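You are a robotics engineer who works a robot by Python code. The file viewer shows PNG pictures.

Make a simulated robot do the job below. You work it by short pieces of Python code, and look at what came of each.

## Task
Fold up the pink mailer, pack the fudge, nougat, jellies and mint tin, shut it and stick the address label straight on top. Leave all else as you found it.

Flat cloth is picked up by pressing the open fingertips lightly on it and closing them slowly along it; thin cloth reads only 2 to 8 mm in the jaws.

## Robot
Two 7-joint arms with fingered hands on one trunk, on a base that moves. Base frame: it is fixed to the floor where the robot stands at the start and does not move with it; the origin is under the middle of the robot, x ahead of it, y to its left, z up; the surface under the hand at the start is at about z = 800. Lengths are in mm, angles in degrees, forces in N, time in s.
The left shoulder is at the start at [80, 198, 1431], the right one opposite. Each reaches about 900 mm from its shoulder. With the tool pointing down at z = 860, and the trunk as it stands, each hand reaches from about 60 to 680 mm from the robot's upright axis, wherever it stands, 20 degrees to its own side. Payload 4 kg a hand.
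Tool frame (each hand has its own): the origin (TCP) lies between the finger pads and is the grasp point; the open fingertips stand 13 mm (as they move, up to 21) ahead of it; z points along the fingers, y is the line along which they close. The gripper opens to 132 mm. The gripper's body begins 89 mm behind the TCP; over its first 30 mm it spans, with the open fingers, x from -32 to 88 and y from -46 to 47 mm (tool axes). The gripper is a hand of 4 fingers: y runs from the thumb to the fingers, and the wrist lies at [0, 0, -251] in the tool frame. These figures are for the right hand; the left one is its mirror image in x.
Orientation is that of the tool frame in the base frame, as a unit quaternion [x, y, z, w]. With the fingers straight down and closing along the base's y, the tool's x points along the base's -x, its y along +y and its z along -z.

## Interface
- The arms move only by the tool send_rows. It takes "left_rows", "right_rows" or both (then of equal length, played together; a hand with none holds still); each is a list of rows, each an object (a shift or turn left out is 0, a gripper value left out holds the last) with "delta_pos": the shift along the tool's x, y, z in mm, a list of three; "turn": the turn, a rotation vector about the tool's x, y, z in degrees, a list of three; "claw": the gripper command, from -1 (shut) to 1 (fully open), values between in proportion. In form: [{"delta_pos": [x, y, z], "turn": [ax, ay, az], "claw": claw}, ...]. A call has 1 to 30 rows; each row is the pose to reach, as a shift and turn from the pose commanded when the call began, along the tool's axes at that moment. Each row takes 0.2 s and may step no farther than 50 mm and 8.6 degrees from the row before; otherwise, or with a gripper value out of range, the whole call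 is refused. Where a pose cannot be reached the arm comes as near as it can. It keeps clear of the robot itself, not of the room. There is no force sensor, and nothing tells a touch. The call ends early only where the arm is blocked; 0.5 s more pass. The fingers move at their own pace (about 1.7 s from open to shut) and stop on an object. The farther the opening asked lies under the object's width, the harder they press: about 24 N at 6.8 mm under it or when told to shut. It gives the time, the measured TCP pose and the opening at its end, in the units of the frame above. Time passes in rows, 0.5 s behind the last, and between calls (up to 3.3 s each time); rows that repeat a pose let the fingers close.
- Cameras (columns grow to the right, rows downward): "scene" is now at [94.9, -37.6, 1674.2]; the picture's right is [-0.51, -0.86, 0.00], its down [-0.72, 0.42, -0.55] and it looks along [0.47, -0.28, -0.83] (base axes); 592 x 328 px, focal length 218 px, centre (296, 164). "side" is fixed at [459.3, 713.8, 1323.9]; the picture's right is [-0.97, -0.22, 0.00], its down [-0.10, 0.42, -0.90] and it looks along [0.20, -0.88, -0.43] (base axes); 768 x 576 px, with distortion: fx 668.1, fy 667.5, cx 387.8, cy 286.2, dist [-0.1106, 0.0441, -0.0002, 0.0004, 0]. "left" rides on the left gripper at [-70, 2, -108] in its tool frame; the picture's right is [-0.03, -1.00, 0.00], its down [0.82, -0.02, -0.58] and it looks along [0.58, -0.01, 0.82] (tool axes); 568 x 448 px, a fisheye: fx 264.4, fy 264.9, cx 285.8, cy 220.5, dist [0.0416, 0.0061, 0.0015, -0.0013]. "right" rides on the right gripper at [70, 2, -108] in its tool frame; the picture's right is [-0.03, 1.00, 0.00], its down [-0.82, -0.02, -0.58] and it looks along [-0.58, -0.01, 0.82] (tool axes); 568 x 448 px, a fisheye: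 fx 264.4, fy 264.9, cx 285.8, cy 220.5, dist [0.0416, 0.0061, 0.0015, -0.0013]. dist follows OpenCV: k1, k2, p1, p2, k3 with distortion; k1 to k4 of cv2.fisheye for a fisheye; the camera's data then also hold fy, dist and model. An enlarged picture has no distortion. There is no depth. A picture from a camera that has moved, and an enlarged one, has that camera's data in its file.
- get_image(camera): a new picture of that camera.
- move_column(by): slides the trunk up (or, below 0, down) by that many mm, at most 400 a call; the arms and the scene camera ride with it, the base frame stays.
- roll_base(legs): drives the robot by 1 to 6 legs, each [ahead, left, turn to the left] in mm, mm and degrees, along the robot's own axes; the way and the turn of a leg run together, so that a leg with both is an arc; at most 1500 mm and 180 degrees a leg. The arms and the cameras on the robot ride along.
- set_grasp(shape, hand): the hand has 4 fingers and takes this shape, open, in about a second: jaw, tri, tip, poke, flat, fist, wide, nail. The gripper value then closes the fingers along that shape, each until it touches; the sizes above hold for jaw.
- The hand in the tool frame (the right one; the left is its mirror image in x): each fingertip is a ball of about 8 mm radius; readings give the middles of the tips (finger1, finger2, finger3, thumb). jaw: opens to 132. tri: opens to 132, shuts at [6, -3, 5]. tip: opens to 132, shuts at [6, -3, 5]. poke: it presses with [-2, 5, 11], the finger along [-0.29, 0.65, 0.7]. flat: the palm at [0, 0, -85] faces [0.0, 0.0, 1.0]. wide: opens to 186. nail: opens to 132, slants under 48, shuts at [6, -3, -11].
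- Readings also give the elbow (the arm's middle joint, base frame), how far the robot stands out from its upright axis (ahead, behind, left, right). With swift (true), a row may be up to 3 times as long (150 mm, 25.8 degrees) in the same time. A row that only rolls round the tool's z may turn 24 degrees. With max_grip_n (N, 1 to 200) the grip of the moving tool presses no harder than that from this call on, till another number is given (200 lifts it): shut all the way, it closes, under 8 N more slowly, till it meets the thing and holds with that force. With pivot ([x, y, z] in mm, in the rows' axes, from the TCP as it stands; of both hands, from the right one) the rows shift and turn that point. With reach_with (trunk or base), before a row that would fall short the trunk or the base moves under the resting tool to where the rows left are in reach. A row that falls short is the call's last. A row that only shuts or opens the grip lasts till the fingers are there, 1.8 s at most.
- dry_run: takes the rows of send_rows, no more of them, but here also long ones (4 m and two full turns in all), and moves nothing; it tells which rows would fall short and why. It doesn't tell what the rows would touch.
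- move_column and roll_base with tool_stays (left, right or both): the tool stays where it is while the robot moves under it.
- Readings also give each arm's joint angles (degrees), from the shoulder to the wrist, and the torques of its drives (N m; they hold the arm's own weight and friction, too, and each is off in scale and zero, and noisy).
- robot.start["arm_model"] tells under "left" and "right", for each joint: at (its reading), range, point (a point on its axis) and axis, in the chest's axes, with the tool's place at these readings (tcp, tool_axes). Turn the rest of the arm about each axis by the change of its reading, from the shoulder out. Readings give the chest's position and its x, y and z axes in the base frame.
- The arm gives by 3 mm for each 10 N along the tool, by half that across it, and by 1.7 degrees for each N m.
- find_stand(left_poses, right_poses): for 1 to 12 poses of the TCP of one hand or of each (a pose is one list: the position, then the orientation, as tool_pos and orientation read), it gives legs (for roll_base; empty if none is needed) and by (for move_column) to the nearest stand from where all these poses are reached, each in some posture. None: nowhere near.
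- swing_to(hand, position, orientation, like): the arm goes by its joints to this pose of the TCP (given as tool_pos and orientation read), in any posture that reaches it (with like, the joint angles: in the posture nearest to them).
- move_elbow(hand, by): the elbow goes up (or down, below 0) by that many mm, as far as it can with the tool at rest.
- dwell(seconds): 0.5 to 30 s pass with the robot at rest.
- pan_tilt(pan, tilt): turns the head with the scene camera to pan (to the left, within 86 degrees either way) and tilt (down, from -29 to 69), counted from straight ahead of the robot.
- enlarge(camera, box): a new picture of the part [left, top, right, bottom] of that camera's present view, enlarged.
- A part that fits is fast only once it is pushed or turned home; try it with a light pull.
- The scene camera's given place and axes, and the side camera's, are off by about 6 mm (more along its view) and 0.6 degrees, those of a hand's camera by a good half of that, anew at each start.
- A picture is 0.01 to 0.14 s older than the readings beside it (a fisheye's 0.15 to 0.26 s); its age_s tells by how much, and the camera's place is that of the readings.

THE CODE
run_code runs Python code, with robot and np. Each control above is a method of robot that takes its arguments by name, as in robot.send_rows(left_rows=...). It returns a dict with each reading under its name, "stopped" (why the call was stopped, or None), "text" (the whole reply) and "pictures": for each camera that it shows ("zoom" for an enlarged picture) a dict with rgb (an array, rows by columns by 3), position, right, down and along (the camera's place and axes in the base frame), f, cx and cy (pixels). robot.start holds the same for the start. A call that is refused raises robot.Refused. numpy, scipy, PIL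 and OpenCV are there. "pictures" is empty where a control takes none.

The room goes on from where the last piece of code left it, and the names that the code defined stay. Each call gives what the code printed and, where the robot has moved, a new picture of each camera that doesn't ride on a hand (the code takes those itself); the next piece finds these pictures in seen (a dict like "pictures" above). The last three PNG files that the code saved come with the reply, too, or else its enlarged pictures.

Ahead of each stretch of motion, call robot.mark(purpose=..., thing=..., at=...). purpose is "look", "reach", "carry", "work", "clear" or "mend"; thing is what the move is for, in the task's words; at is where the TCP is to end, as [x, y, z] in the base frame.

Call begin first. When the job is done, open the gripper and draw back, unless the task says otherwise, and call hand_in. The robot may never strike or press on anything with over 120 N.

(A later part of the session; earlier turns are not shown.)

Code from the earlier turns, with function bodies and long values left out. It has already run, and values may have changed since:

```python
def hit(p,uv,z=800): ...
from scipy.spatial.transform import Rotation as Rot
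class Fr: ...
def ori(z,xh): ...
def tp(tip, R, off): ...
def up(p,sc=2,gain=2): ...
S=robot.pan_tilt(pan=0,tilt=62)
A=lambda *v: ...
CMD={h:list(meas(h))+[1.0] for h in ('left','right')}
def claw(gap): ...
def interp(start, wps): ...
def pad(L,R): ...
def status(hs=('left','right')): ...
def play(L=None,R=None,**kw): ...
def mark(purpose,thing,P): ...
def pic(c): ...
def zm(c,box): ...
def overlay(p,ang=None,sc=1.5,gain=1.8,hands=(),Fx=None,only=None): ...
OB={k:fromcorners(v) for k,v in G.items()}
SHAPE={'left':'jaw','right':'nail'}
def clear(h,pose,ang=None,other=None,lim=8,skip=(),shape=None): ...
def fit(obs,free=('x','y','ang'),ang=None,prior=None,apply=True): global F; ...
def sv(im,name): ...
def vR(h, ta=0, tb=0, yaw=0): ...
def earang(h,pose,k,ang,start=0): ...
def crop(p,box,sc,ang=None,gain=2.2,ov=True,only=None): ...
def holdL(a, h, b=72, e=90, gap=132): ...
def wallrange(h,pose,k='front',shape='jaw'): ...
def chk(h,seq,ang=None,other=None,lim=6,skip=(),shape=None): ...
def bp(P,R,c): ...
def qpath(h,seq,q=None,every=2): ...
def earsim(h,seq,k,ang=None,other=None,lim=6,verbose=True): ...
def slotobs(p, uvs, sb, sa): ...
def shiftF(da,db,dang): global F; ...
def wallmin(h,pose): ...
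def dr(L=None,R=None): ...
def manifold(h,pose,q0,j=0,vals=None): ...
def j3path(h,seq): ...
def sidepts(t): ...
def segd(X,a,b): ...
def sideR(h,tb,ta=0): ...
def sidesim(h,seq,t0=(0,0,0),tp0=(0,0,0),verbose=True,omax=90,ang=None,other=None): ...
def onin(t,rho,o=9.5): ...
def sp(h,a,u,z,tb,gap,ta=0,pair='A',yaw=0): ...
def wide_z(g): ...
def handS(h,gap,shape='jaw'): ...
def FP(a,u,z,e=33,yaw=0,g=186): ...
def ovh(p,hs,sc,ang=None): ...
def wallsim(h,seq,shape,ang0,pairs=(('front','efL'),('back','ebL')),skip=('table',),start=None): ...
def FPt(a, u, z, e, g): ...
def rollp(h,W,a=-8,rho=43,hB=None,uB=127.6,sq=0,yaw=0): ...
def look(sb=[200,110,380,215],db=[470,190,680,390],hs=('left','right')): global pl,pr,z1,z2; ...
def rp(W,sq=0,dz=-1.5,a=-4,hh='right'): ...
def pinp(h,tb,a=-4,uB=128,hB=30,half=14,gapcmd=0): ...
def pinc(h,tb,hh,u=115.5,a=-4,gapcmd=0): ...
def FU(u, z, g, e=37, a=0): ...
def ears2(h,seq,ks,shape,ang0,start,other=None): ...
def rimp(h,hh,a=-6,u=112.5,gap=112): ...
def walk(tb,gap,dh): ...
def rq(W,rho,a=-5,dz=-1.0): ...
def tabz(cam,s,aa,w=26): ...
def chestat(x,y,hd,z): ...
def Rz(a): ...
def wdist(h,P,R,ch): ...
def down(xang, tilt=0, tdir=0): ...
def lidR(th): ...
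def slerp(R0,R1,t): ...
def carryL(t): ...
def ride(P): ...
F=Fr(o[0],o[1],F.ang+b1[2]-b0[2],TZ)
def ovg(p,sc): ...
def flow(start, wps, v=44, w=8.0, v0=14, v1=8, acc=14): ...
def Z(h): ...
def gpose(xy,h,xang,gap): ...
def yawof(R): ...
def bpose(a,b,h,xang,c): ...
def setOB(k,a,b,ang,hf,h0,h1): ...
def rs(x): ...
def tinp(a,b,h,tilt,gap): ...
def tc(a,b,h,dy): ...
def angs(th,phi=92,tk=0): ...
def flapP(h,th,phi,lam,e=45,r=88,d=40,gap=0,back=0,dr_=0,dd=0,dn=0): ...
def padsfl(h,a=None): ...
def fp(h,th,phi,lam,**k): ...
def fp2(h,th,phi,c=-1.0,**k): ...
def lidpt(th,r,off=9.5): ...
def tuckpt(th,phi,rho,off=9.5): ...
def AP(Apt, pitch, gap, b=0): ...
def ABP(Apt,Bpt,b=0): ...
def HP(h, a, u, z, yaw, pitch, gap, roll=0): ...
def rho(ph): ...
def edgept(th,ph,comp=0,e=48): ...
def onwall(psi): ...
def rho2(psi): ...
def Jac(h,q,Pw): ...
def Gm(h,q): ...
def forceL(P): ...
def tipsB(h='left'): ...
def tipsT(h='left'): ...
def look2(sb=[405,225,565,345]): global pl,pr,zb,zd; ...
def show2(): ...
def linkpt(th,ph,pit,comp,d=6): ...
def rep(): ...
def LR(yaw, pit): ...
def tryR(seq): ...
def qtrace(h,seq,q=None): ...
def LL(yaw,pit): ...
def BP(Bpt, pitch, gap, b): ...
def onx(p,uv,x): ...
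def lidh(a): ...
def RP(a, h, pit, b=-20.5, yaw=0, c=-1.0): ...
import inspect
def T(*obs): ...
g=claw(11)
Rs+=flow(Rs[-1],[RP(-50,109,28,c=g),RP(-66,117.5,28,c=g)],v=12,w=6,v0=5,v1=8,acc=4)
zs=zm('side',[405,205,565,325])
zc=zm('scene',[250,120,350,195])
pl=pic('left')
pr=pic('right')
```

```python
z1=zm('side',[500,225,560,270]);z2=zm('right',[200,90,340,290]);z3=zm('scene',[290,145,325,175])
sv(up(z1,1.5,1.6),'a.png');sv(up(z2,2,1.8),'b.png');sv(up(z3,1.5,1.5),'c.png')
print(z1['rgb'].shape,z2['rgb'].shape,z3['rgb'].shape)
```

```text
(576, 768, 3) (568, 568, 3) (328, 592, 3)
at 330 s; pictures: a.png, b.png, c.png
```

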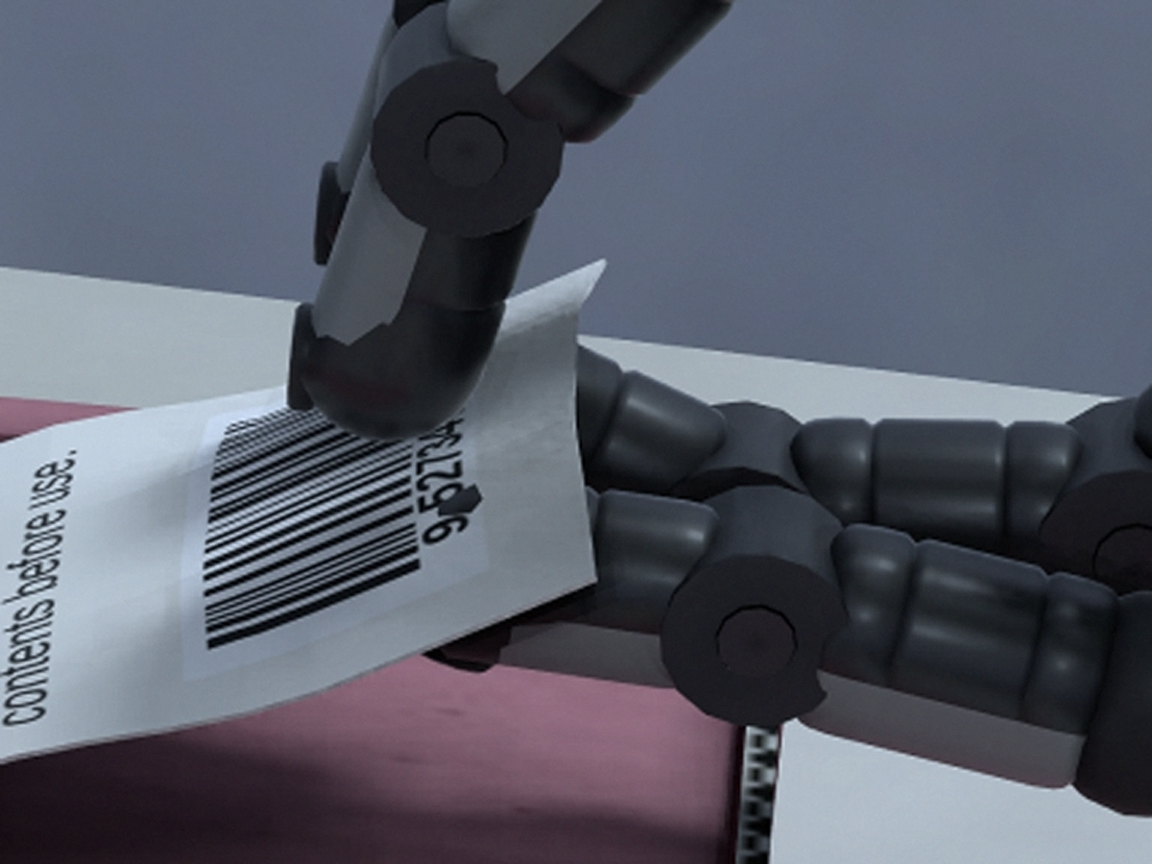

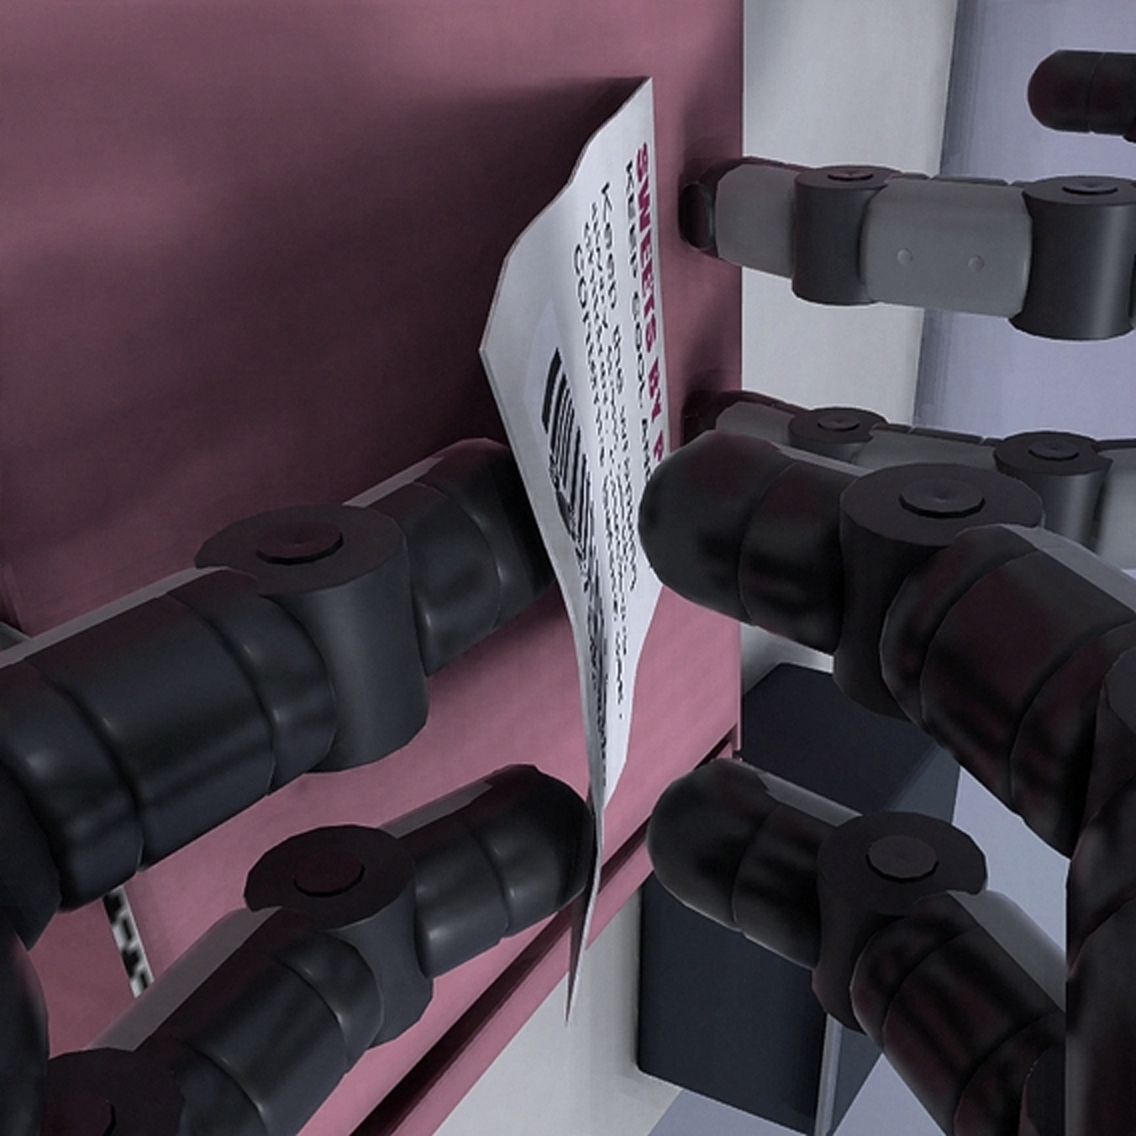

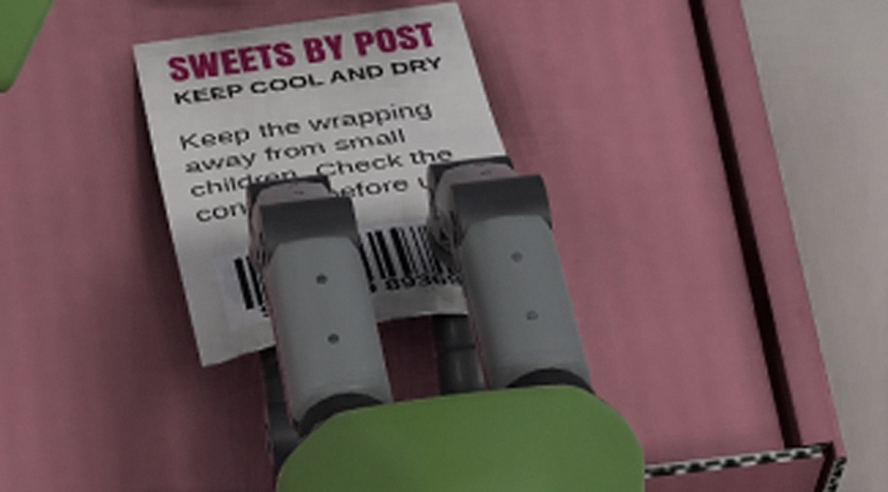

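```python
print('label far-left',T((zs,(421,491),1.5),(zc,(468,229),1.9),(pl,(202,212),1.5),(pr,(1277-852,148),1.5)))
print('label far-right',T((zs,(456,360),1.5),(zc,(634,209),1.9)))
print('label near-left',T((z1,(596,580),1.5),(z3,(202,366),1.5),(z2,(482,350),2)))
print('label near-right',T((z1,(605,261),1.5),(z2,(567,1022),2)))
print('poke',F.l(hit(z1,(np.array((460,497))+.5)/1.5-.5,F.w(A(0,0,118))[2])).round(1))
for nm,p,old,new,s in (('side FL',zs,(117,655),(212,661),1.5),('side FR',zs,(286,263),(366,268),1.5),('side NL',zs,(861,732),(955,741),1.5),('scene FR',zc,(747,106),(759,142),1.9),('scene NR',zc,(815,393),(826,434),1.9)):
    o,n=[F.l(hit(p,(np.array(uv)+.5)/s-.5,F.w(A(0,0,72))[2])) for uv in (old,new)];print(nm,o.round(1),n.round(1),(n-o).round(1))
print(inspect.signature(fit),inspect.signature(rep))
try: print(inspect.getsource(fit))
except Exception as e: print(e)
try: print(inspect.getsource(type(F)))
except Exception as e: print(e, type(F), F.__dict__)
print(S['text'])
```

```text
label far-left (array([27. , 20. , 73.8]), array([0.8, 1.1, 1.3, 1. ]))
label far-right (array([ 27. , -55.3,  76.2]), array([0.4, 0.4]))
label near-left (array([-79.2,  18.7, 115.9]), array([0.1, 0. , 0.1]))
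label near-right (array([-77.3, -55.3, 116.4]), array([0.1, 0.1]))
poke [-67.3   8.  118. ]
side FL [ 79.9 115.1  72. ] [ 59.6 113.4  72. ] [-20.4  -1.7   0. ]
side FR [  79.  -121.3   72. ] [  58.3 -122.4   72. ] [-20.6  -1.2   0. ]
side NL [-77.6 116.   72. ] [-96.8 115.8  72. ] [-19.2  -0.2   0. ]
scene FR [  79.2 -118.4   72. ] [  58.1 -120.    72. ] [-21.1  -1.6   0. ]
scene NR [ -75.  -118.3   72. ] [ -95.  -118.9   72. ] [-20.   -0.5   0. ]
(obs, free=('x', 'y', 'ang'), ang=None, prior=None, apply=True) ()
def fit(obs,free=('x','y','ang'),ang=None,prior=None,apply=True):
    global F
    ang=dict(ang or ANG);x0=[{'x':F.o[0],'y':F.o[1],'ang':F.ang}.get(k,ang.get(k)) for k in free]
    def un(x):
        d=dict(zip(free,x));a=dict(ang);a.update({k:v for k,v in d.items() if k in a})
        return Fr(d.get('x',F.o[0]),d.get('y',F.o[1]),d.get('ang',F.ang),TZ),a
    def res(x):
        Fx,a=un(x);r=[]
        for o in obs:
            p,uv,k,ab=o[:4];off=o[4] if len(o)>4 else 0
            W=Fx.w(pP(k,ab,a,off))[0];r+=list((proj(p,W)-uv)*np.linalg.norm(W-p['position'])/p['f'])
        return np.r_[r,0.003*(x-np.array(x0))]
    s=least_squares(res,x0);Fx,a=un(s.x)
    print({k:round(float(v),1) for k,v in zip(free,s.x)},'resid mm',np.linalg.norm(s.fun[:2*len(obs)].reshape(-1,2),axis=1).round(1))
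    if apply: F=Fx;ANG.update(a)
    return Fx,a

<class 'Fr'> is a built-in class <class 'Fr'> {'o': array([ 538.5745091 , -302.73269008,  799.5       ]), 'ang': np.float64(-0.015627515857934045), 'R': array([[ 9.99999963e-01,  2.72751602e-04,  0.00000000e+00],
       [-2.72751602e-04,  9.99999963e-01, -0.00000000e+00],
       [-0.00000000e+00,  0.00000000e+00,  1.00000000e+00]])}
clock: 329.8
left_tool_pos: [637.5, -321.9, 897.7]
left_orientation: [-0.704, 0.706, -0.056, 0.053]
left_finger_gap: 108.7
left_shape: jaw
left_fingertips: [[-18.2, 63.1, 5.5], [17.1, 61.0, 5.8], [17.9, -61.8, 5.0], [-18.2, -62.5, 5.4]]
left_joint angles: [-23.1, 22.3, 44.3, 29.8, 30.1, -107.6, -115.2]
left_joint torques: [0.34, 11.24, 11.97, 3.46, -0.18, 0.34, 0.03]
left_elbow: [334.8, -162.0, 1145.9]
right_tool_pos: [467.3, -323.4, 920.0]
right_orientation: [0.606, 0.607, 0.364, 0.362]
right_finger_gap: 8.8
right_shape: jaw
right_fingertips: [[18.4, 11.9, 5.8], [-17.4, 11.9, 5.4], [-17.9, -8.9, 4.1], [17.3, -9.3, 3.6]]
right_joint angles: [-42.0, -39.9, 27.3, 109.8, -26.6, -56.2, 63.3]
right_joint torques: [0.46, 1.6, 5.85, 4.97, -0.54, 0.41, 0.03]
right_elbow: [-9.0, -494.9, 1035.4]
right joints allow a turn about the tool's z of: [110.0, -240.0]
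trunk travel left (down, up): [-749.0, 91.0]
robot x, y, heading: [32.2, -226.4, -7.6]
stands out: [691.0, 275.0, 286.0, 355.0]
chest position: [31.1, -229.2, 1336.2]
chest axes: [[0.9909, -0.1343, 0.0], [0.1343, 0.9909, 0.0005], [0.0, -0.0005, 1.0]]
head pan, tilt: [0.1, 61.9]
at 330 s; pictures: none, as the robot has not moved
```

```python
F_old=F;F=Fr(518.3,-303.7,-0.2,799.5)
sv(overlay(zs,sc=1.5,gain=1.5,only=['lid','outL','outR']),'a.png');sv(overlay(zc,sc=1.9,gain=1.3,only=['lid','outR']),'b.png')
status()
for gap,pit in ((108,10),(132,0),(132,-8),(132,-14),(132,-20)):
    p=AP(A(40,0,80),pit,gap,-20.5)
    print(gap,pit,F.l(p[0]).round(),dr([p],None),clear('left',p,None,other=RP(-36.5,98.5,28),lim=15,skip=('label',)));qpath('left',interp(CMD['left'],[p+(10,)]))
```

```text
left tcp [119.3 -17.8  98.2] err [-1.8 -0.6  6.5] rot err [-0.2  1.2 -0.2] gap 108.7 q [-23.1, 22.3, 44.3, 29.8, 30.1, -107.6, -115.2]
    tips [[57.8, 0.3, 83.0], [59.9, -35.0, 83.2], [181.1, -35.6, 102.8], [181.8, 0.5, 102.4]] 
    tool [[-18.2, 63.1, 5.5], [17.1, 61.0, 5.8], [17.9, -61.8, 5.0], [-18.2, -62.5, 5.4]] tq [0.34, 11.24, 11.97, 3.46, -0.18, 0.34, 0.03]
right tcp [-50.9 -19.9 120.5] err [-1.3 -0.2  0.9] rot err [0.1 0.2 0.2] gap 8.8 q [-42.0, -39.9, 27.3, 109.8, -26.6, -56.2, 63.3]
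    tips [[-40.3, -1.4, 128.3], [-40.4, -37.2, 128.4], [-51.4, -37.8, 110.7], [-52.3, -2.6, 110.6]] 
    tool [[18.4, 11.9, 5.8], [-17.4, 11.9, 5.4], [-17.9, -8.9, 4.1], [17.3, -9.3, 3.6]] tq [0.46, 1.6, 5.85, 4.97, -0.54, 0.41, 0.03]
clock 329.8 chest [31.1, -229.2, 1336.2]
108 10 [100. -21.  96.] every row is in reach {'lid': (-0.6, '+tip')}
left q min [ -25.   16.   45.   32.   29. -109. -115.] max [ -24.   20.   49.   33.   30. -107. -113.] end [ -25.   16.   49.   33.   30. -109. -113.] worst 0.0
132 0 [114. -21.  85.] every row is in reach {'lid': (-0.6, '+tip')}
left q min [ -23.   28.   35.   20.   32. -109. -116.] max [ -22.   35.   40.   26.   35. -108. -115.] end [ -22.   35.   35.   20.   35. -109. -116.] worst 0.0
132 -8 [114. -20.  75.] every row is in reach {'lid': (-0.6, '+tip')}
left q min [ -22.   29.   12.   15.   32. -108. -118.] max [ -20.   54.   38.   24.   38. -107. -116.] end [ -20.   54.   12.   15.   38. -107. -118.] worst 0.0
132 -14 [113. -21.  67.] left hand would fall short: row 1 (row 1: the arm is stretched; short by 5.0 mm and 4.0 degrees; the last pose is in reach with the trunk moved by -50.0 mm; with reach_with the robot looks for a place from which the rows are in reach) {'lid': (-0.6, '+tip')}
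left q min [ -22.   33.  -12.   19.   34. -108. -120.] max [ -19.   70.   36.   22.   40. -106. -116.] end [ -19.   70.  -12.   19.   40. -106. -120.] worst 13.9
132 -20 [111. -20.  59.] left hand would fall short: row 1 (row 1: the arm is stretched; short by 12.0 mm and 11.0 degrees; the last pose is in reach with the trunk moved by -200.0 mm; with reach_with the robot looks for a place from which the rows are in reach) {'lid': (-0.6, '+tip')}
left q min [ -22.   32.  -12.   19.   33. -110. -121.] max [ -18.   70.   36.   23.   44. -105. -116.] end [ -18.   69.  -12.   19.   44. -110. -120.] worst 35.6
at 330 s; pictures: scene, side, a.png, b.png
```

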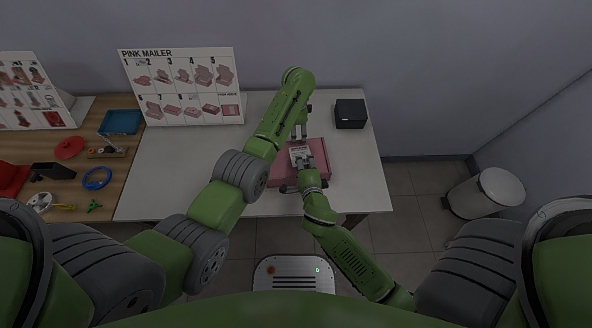

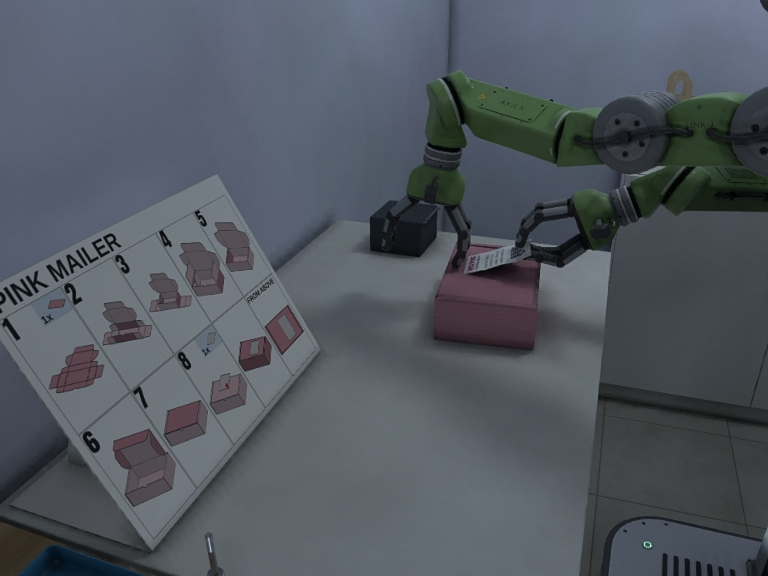

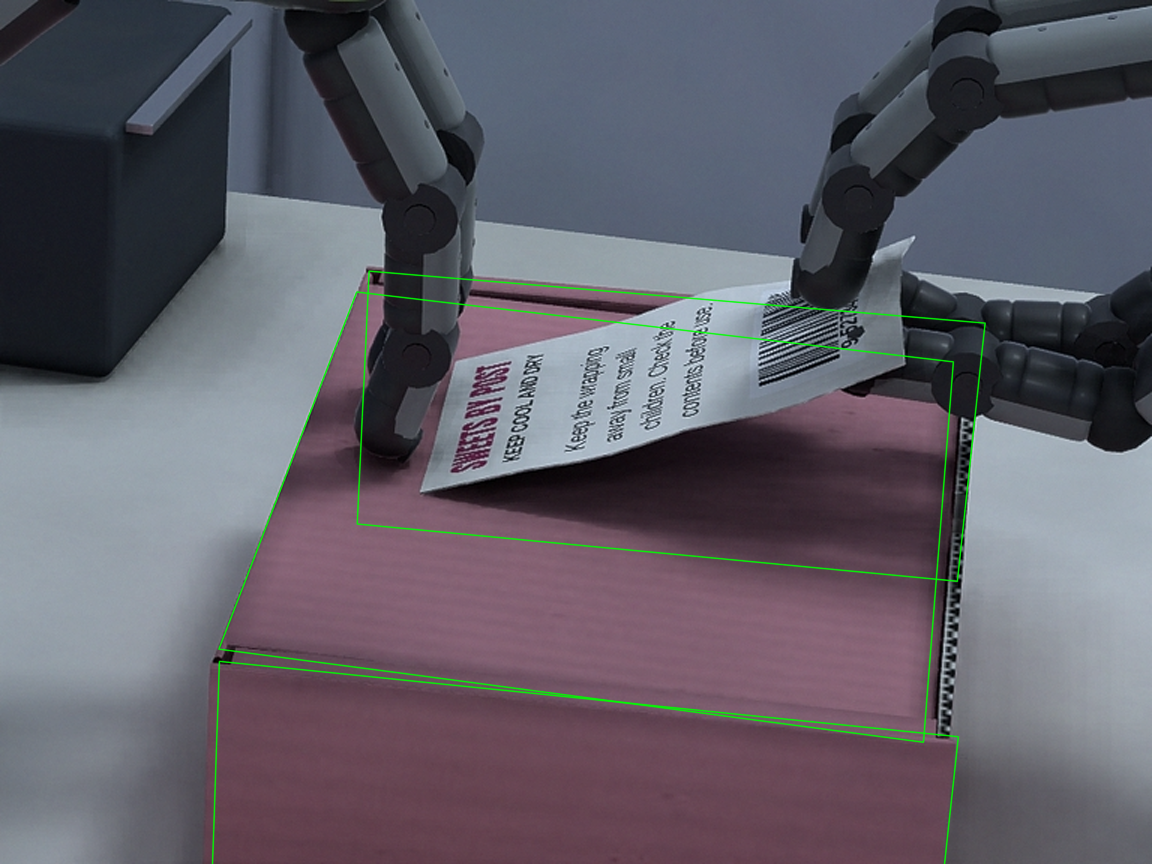

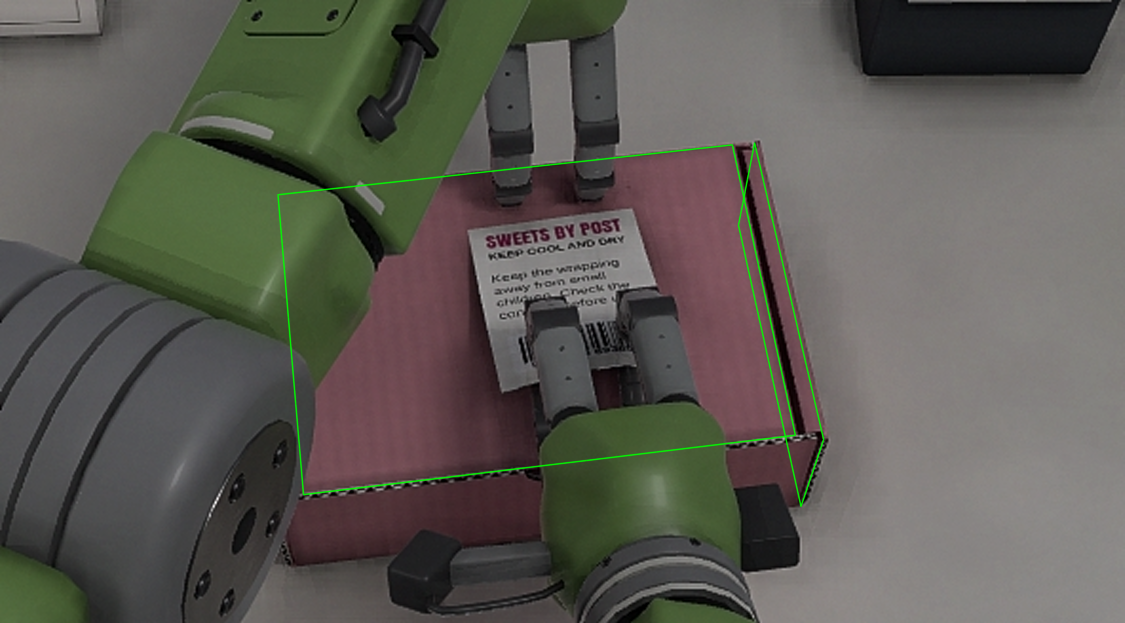

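```python
Rs=flow((CMD['right'][0],CMD['right'][1],-1.0),[RP(-39,129,18,b=-20.5),RP(-27.8,127.5,17,b=-21.5)],v=9,w=4,v0=4,v1=4,acc=4)
Ls=flow(CMD['left'],[AP(A(59,0,95),10,108,-18.5),AP(A(44,0,113),10,108,-20.5)],v=14,w=4,v0=10,v1=5,acc=6)
Ls,Rs=pad(Ls,Rs);print(len(Rs),[F.l(p[0]).round().tolist() for p in Rs],[F.l(p[0]).round().tolist() for p in Ls])
chk('right',Rs,None,Ls,lim=5,skip=('label',))
qpath('right',Rs);print(dr(Ls,Rs))
mark('mend','address label',Rs[-1][0])
play(None,[(CMD['right'][0],CMD['right'][1],-1.0)],max_grip_n=8);status(('right',))
z2=zm('right',[200,90,340,290]);zs=zm('side',[415,205,575,325])
sv(up(z2,1.5,1.8),'b.png');sv(overlay(zs,sc=1.5,gain=1.5,only=['lid']),'a.png')
```

```text
5 [[-49.0, -20.0, 124.0], [-47.0, -20.0, 128.0], [-44.0, -20.0, 130.0], [-37.0, -21.0, 130.0], [-32.0, -21.0, 129.0]] [[120.0, -18.0, 103.0], [117.0, -19.0, 116.0], [110.0, -20.0, 124.0], [104.0, -20.0, 129.0], [104.0, -20.0, 129.0]]
right q min [-44. -40.  20. 107. -48. -54.  66.] max [-42. -36.  26. 110. -31. -45.  76.] end [-42. -36.  20. 107. -48. -45.  76.] worst 0.0
every row is in reach
NOTE ["right joints allow a turn about the tool's z of: [110.0, -240.0]"]
right tcp [-50.6 -20.1 120.2] err [-1.  -0.4  0.6] rot err [0.1 0.2 0.2] gap 3.2 q [-42.0, -40.0, 27.2, 109.8, -26.7, -56.1, 63.4]
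    tips [[-43.7, -2.5, 123.5], [-43.4, -38.2, 122.0], [-51.4, -38.6, 108.3], [-51.5, -2.2, 107.2]] 
    tool [[17.5, 6.2, 4.7], [-18.2, 5.0, 5.4], [-18.5, -10.9, 4.8], [17.9, -11.8, 5.5]] tq [0.18, 1.41, 5.63, 5.0, -0.6, 0.31, 0.05]
clock 330.9 chest [30.2, -229.7, 1335.5]
at 331 s; pictures: scene, side, b.png, a.png
```

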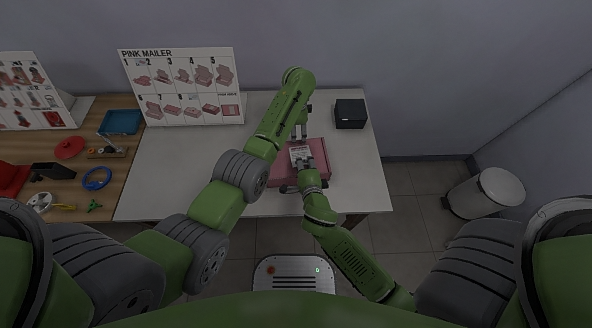

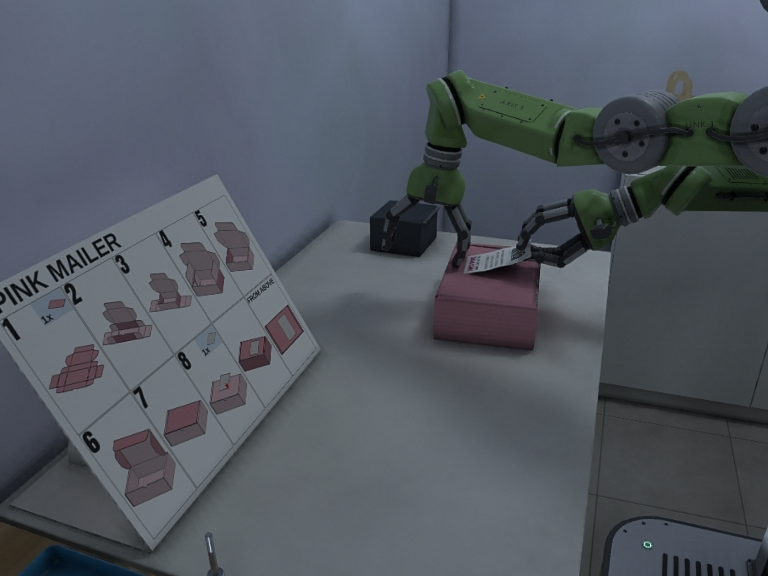

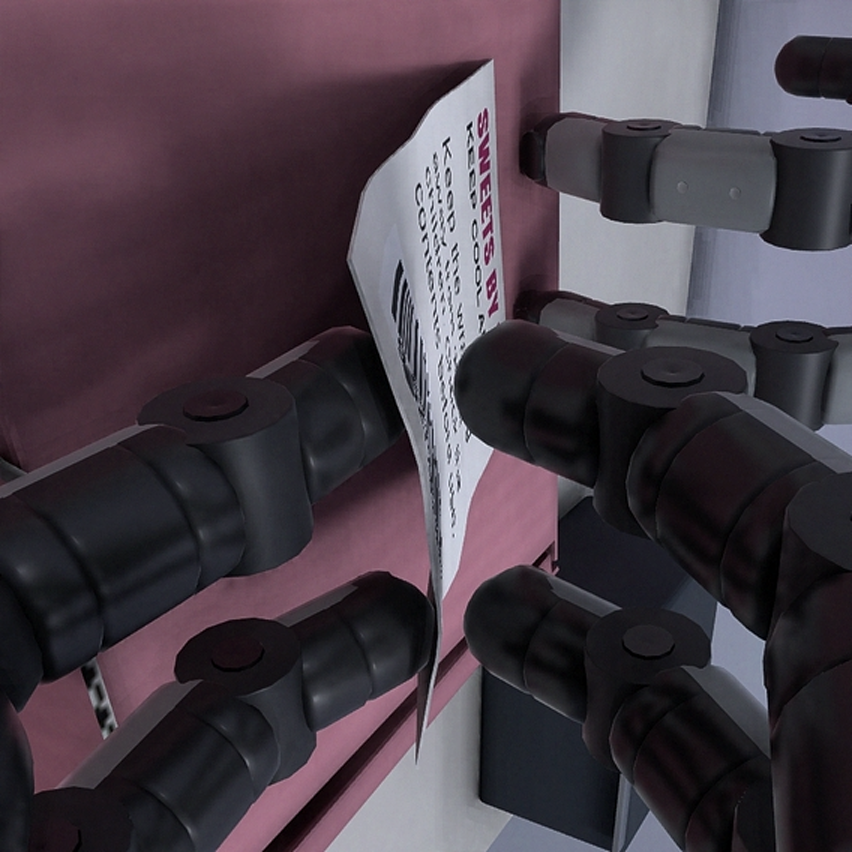

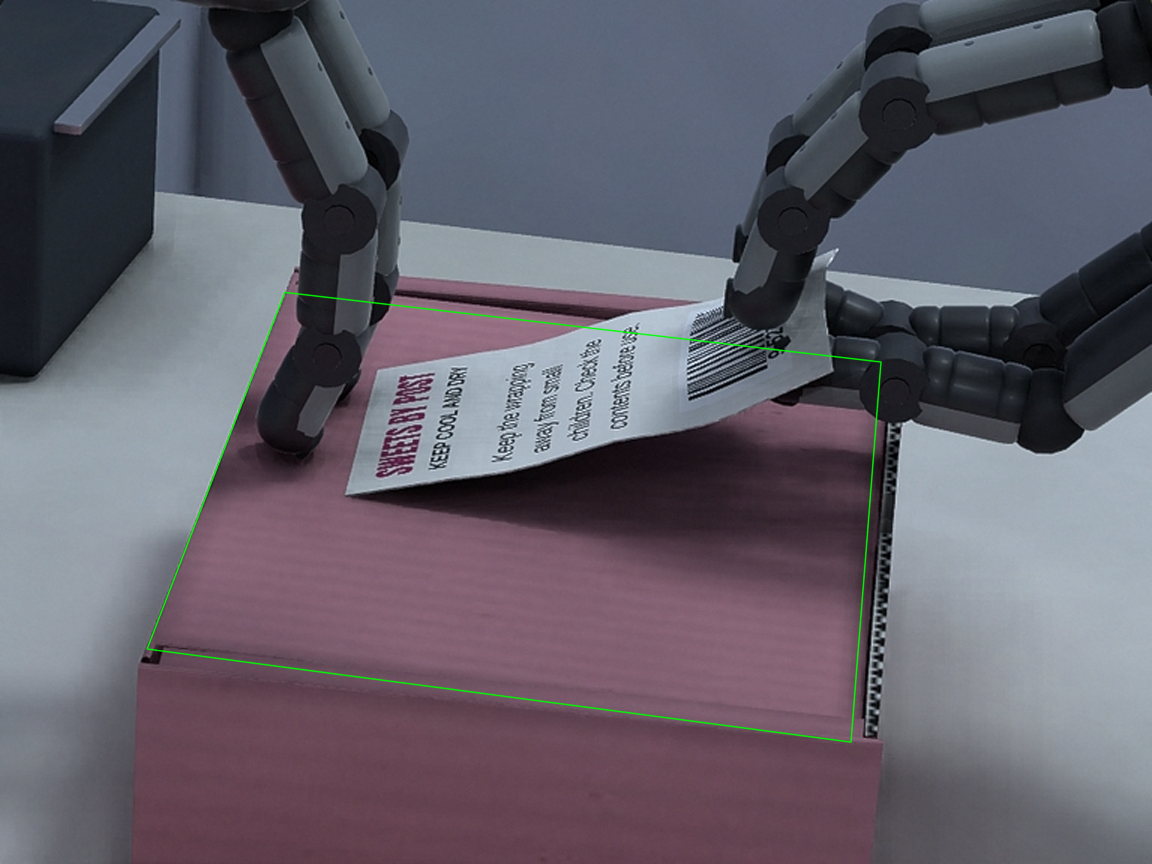

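```python
r=robot.get_image(camera='right');print(r['text'][:1500])
z2=zm('right',[200,90,340,290]);z1=zm('side',[500,225,560,270]);z4=zm('left',[0,170,200,340])
sv(up(z2,1.5,2.2),'b.png');sv(up(z1,1.5,1.8),'a.png');sv(up(z4,1.8,1.8),'c.png')
status();forceL(F.w(A(58,-18.5,74)))
```

```text
taken
left tcp [120.6 -17.3  97.5] err [-0.5 -0.1  5.8] rot err [ 0.   1.1 -0.1] gap 106.8 q [-23.2, 22.4, 44.2, 29.8, 29.8, -107.5, -115.2]
    tips [[63.2, 0.7, 82.5], [59.5, -36.1, 84.0], [182.4, -35.1, 102.1], [183.1, 1.0, 101.9]] 
    tool [[-18.0, 59.0, 5.9], [18.8, 62.4, 3.9], [17.9, -61.8, 5.0], [-18.2, -62.5, 5.4]] tq [-0.86, 10.27, 10.12, 2.88, 0.11, 0.15, 0.09]
right tcp [-50.6 -20.1 120.2] err [-1.  -0.4  0.6] rot err [0.1 0.2 0.2] gap 3.2 q [-42.0, -40.0, 27.2, 109.8, -26.7, -56.1, 63.4]
    tips [[-43.7, -2.5, 123.5], [-43.4, -38.2, 122.0], [-51.4, -38.6, 108.3], [-51.5, -2.2, 107.2]] 
    tool [[17.5, 6.2, 4.7], [-18.2, 5.0, 5.4], [-18.5, -10.9, 4.8], [17.9, -11.8, 5.5]] tq [0.18, 1.41, 5.63, 5.0, -0.6, 0.31, 0.05]
clock 330.9 chest [30.2, -229.7, 1335.5]
L force on box [ -0.2  -0.9 -11.5] res [ 0.19 -1.25  2.74 -0.52  0.05  0.09 -0.02]
at 331 s; pictures: b.png, a.png, c.png
```

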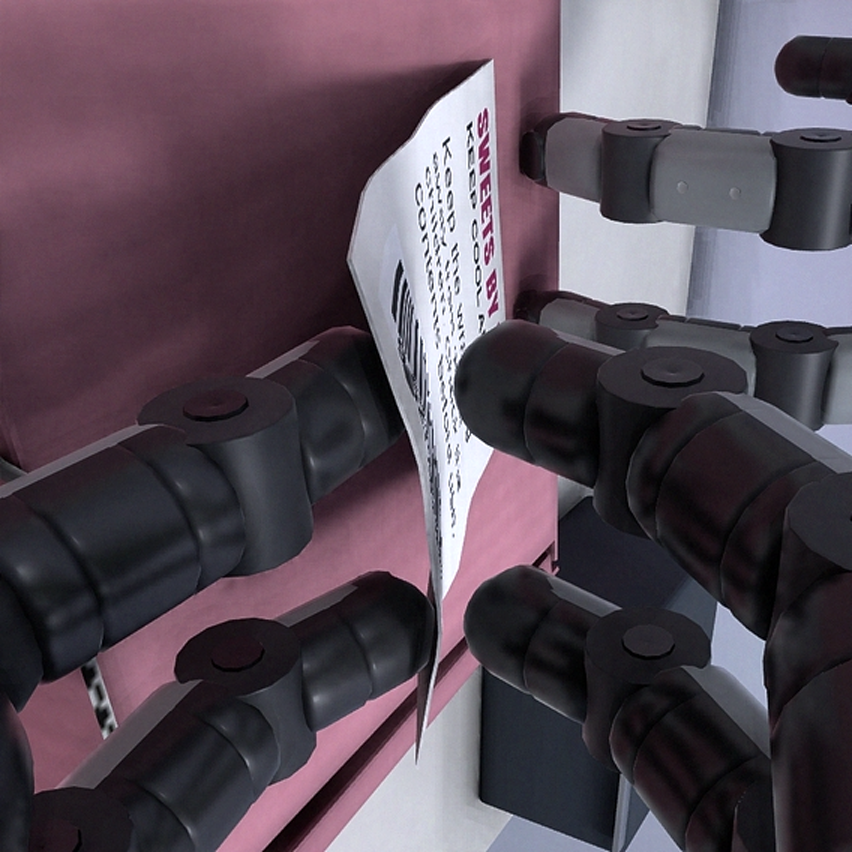

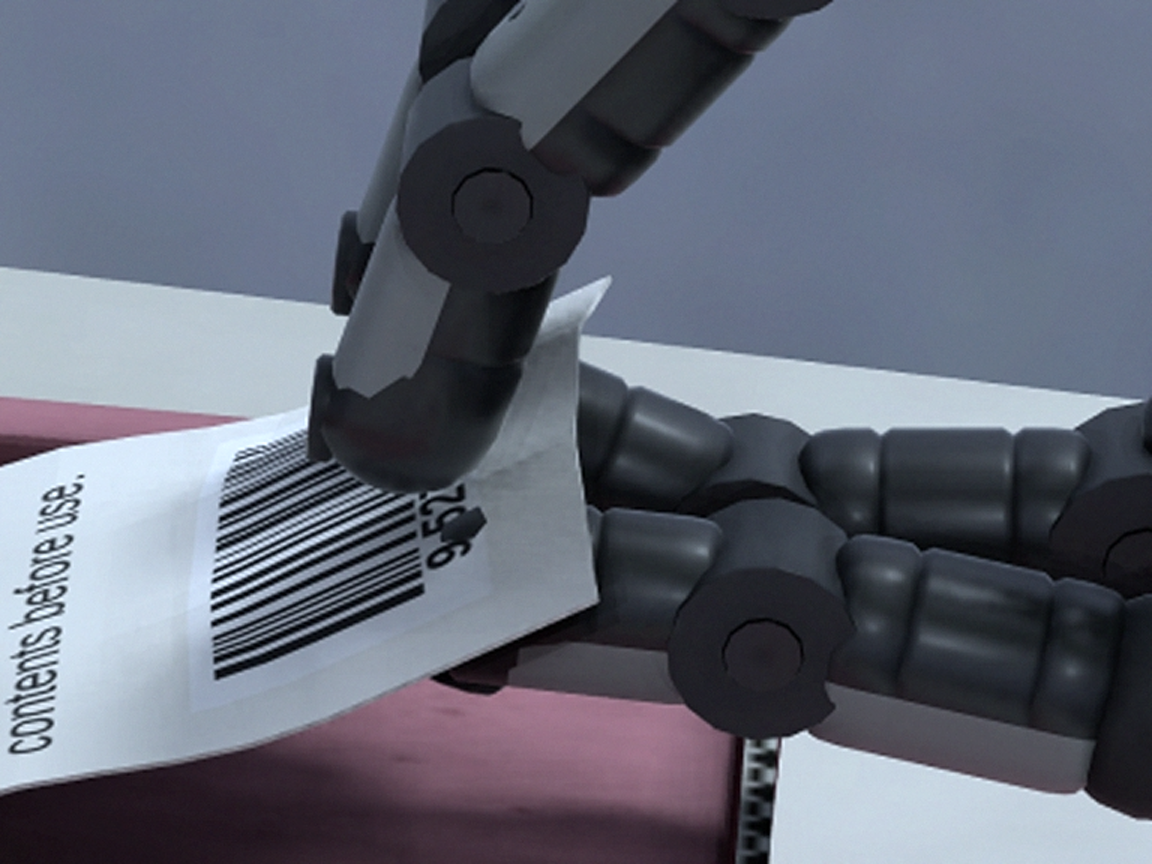

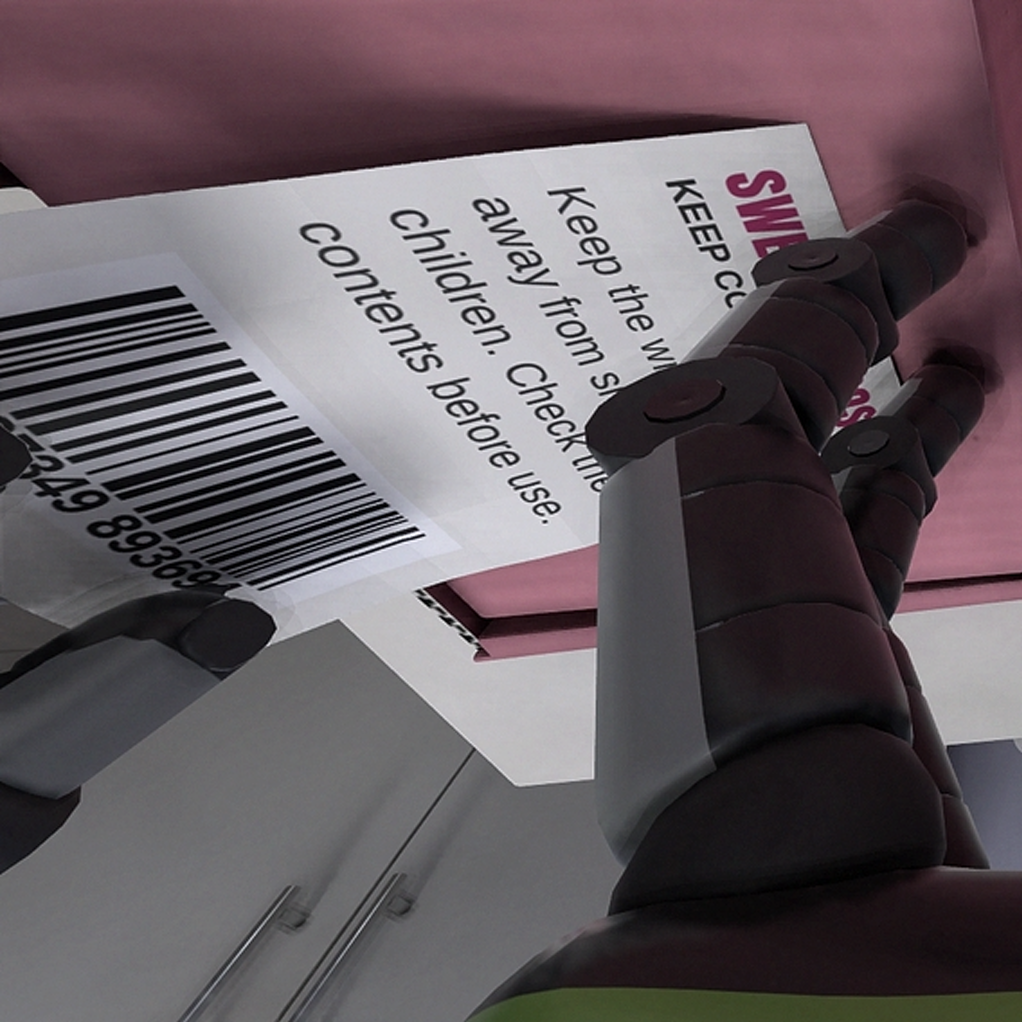

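```python
mark('mend','address label',CMD['right'][0])
play(None,[(CMD['right'][0],CMD['right'][1],-1.0)],max_grip_n=14);status()
z2=zm('right',[200,90,340,290]);z1=zm('side',[500,225,560,270])
sv(up(z2,1.5,2.2),'b.png');sv(up(z1,1.5,1.8),'a.png')
```

```text
NOTE ["right joints allow a turn about the tool's z of: [110.0, -240.0]"]
left tcp [121.5 -17.1  97.4] err [0.4 0.1 5.7] rot err [-0.1  1.  -0.2] gap 106.7 q [-23.2, 22.4, 44.2, 29.9, 29.6, -107.5, -115.2]
    tips [[64.1, 0.9, 82.3], [60.4, -35.9, 83.8], [183.3, -34.9, 102.2], [184.0, 1.2, 101.8]] 
    tool [[-18.0, 59.0, 5.9], [18.8, 62.4, 3.9], [17.9, -61.8, 5.0], [-18.2, -62.5, 5.4]] tq [-1.13, 9.08, 10.44, 2.73, 0.27, -0.01, 0.05]
right tcp [-50.5 -20.1 120.1] err [-0.9 -0.4  0.5] rot err [0.1 0.2 0.2] gap 5.4 q [-42.0, -40.0, 27.2, 109.8, -26.7, -56.2, 63.4]
    tips [[-46.9, -2.0, 121.3], [-46.6, -37.7, 121.4], [-51.0, -37.8, 112.2], [-51.4, -2.4, 112.0]] 
    tool [[18.1, 2.8, 2.8], [-17.6, 3.0, 2.7], [-17.7, -7.2, 3.2], [17.7, -7.5, 3.2]] tq [0.18, 0.86, 5.44, 5.14, -0.68, 0.33, 0.09]
clock 331.6 chest [30.6, -229.7, 1335.5]
at 332 s; pictures: scene, side, b.png, a.png
```

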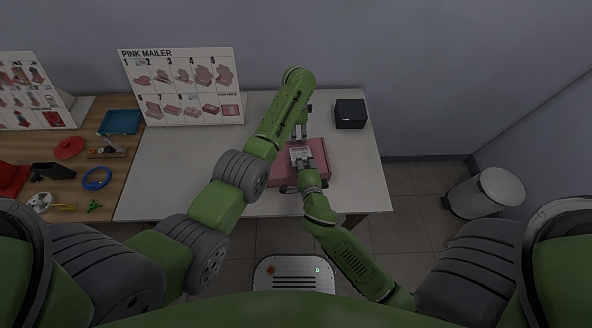

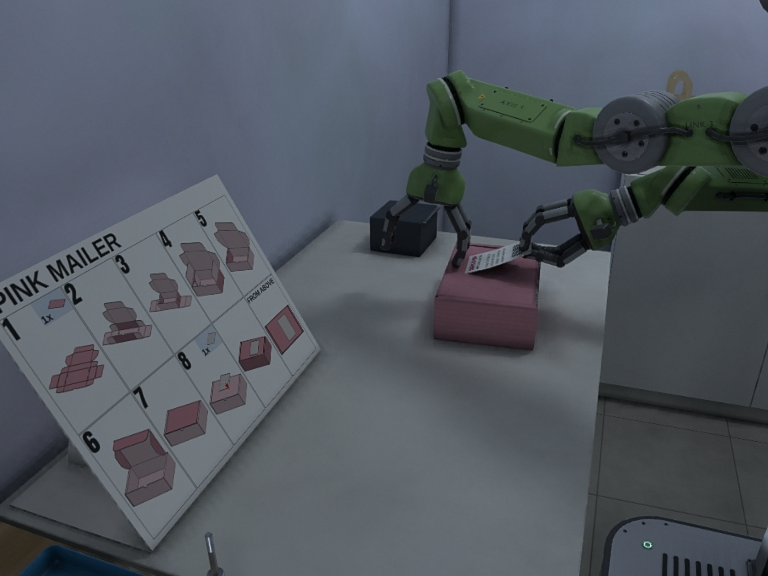

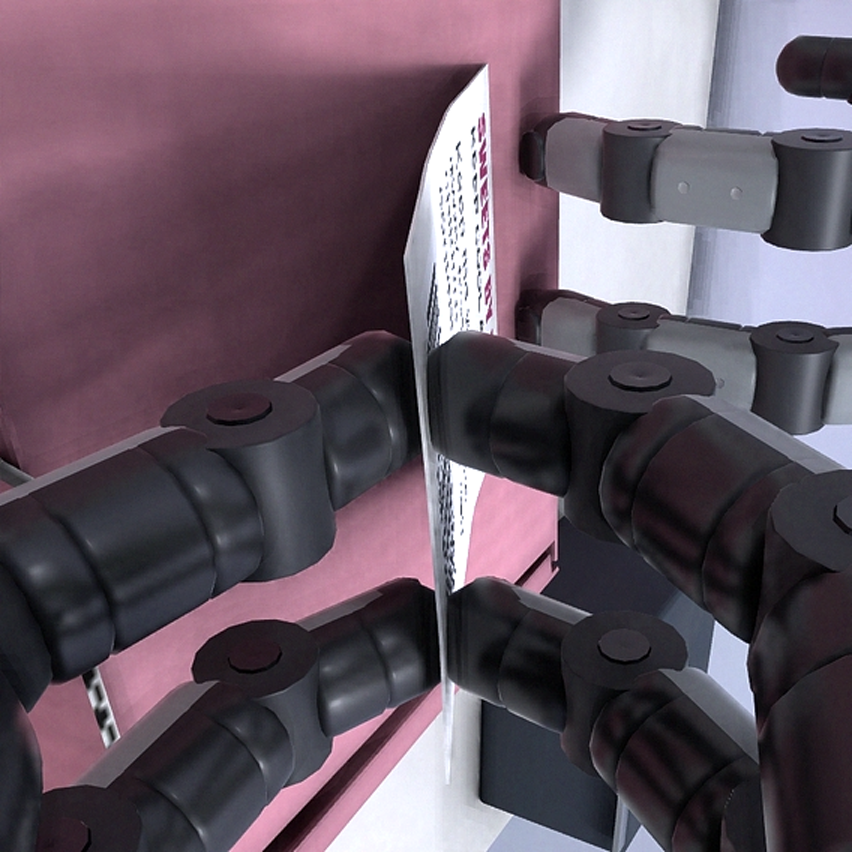

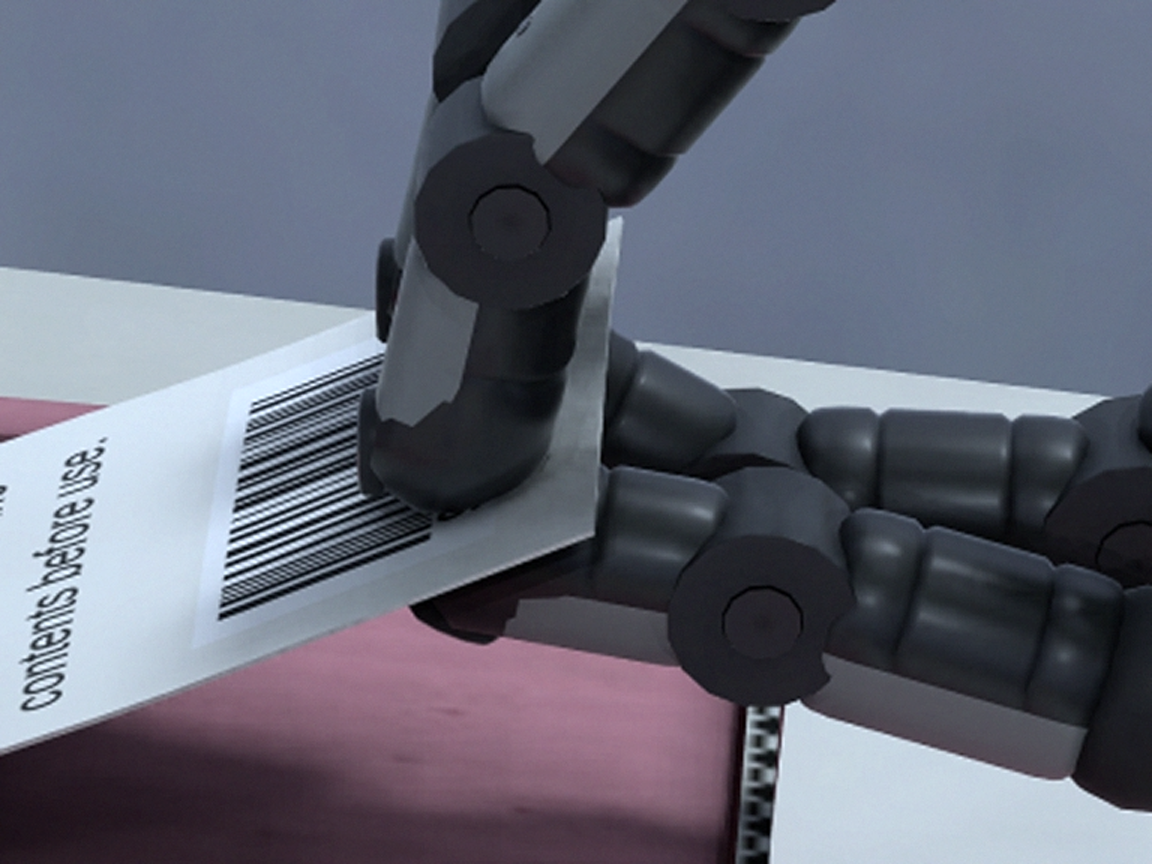

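```python
print(list(OB.keys()),wide_z(186),SHAPE)
def WP(Apt,pitch,b,g=186.):
    R=Rot.from_euler('y',-pitch,degrees=True).as_matrix()@ori([0,0,-1],[0,-1,0])
    return tp(Apt+A(0,b,0),R,[0,g/2+8,wide_z(g)])+(g/93-1,)
Lw=WP(A(25,0,122),0,-20.5)
Rs=flow((CMD['right'][0],CMD['right'][1],-1.0),[RP(-38,130,18,b=-20.5),RP(-26.5,129.5,17,b=-21.5)],v=9,w=4,v0=4,v1=4,acc=4)
Ls=flow(CMD['left'],[AP(A(60,0,93),8,110,-18.5),Lw],v=14,w=4,v0=10,v1=5,acc=6)
Ls,Rs=pad(Ls,Rs);print(len(Rs),[F.l(p[0]).round().tolist() for p in Rs],[F.l(p[0]).round().tolist() for p in Ls])
chk('right',Rs,None,Ls,lim=5,skip=('label',));chk('left',Ls,None,Rs,lim=8,skip=('label',))
for p in (Lw,WP(A(24,0,74),0,-20.5),WP(A(24,0,74),-3,-20.5)):
    print(F.l(p[0]).round(),clear('left',p,None,other=RP(-36.5,98.5,28),lim=40,skip=('label',),shape='wide'),dr([p],None))
qpath('right',Rs);qpath('left',Ls+interp(Ls[-1],[WP(A(24,0,74),0,-20.5)+(10,)]));print(dr(Ls,Rs))
```

```text
['disp', 'label'] -12.831208273378053 {'left': 'jaw', 'right': 'jaw'}
5 [[-49.0, -20.0, 124.0], [-47.0, -20.0, 129.0], [-43.0, -20.0, 131.0], [-36.0, -21.0, 131.0], [-31.0, -21.0, 131.0]] [[121.0, -18.0, 103.0], [123.0, -19.0, 108.0], [125.0, -20.0, 109.0], [126.0, -21.0, 109.0], [126.0, -21.0, 109.0]]
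0 [121. -18. 103.] {'lid': (7.4, '+tip')}
[126. -21. 109.] {} every row is in reach
[125. -21.  61.] {'back': (37.4, '+m'), 'lid': (-6.1, '+tip')} every row is in reach
[124. -20.  56.] {'back': (35.8, '+m'), 'lid': (-6.1, '+tip')} every row is in reach
right q min [-44. -40.  21. 107. -47. -55.  66.] max [-42. -36.  26. 110. -31. -45.  75.] end [-42. -36.  21. 107. -47. -45.  75.] worst 0.0
left q min [ -23.   23.   25.   19.   30. -112. -119.] max [ -21.   41.   44.   29.   36. -103. -115.] end [ -21.   41.   25.   19.   32. -103. -119.] worst 0.0
every row is in reach
at 332 s; pictures: scene, side
```

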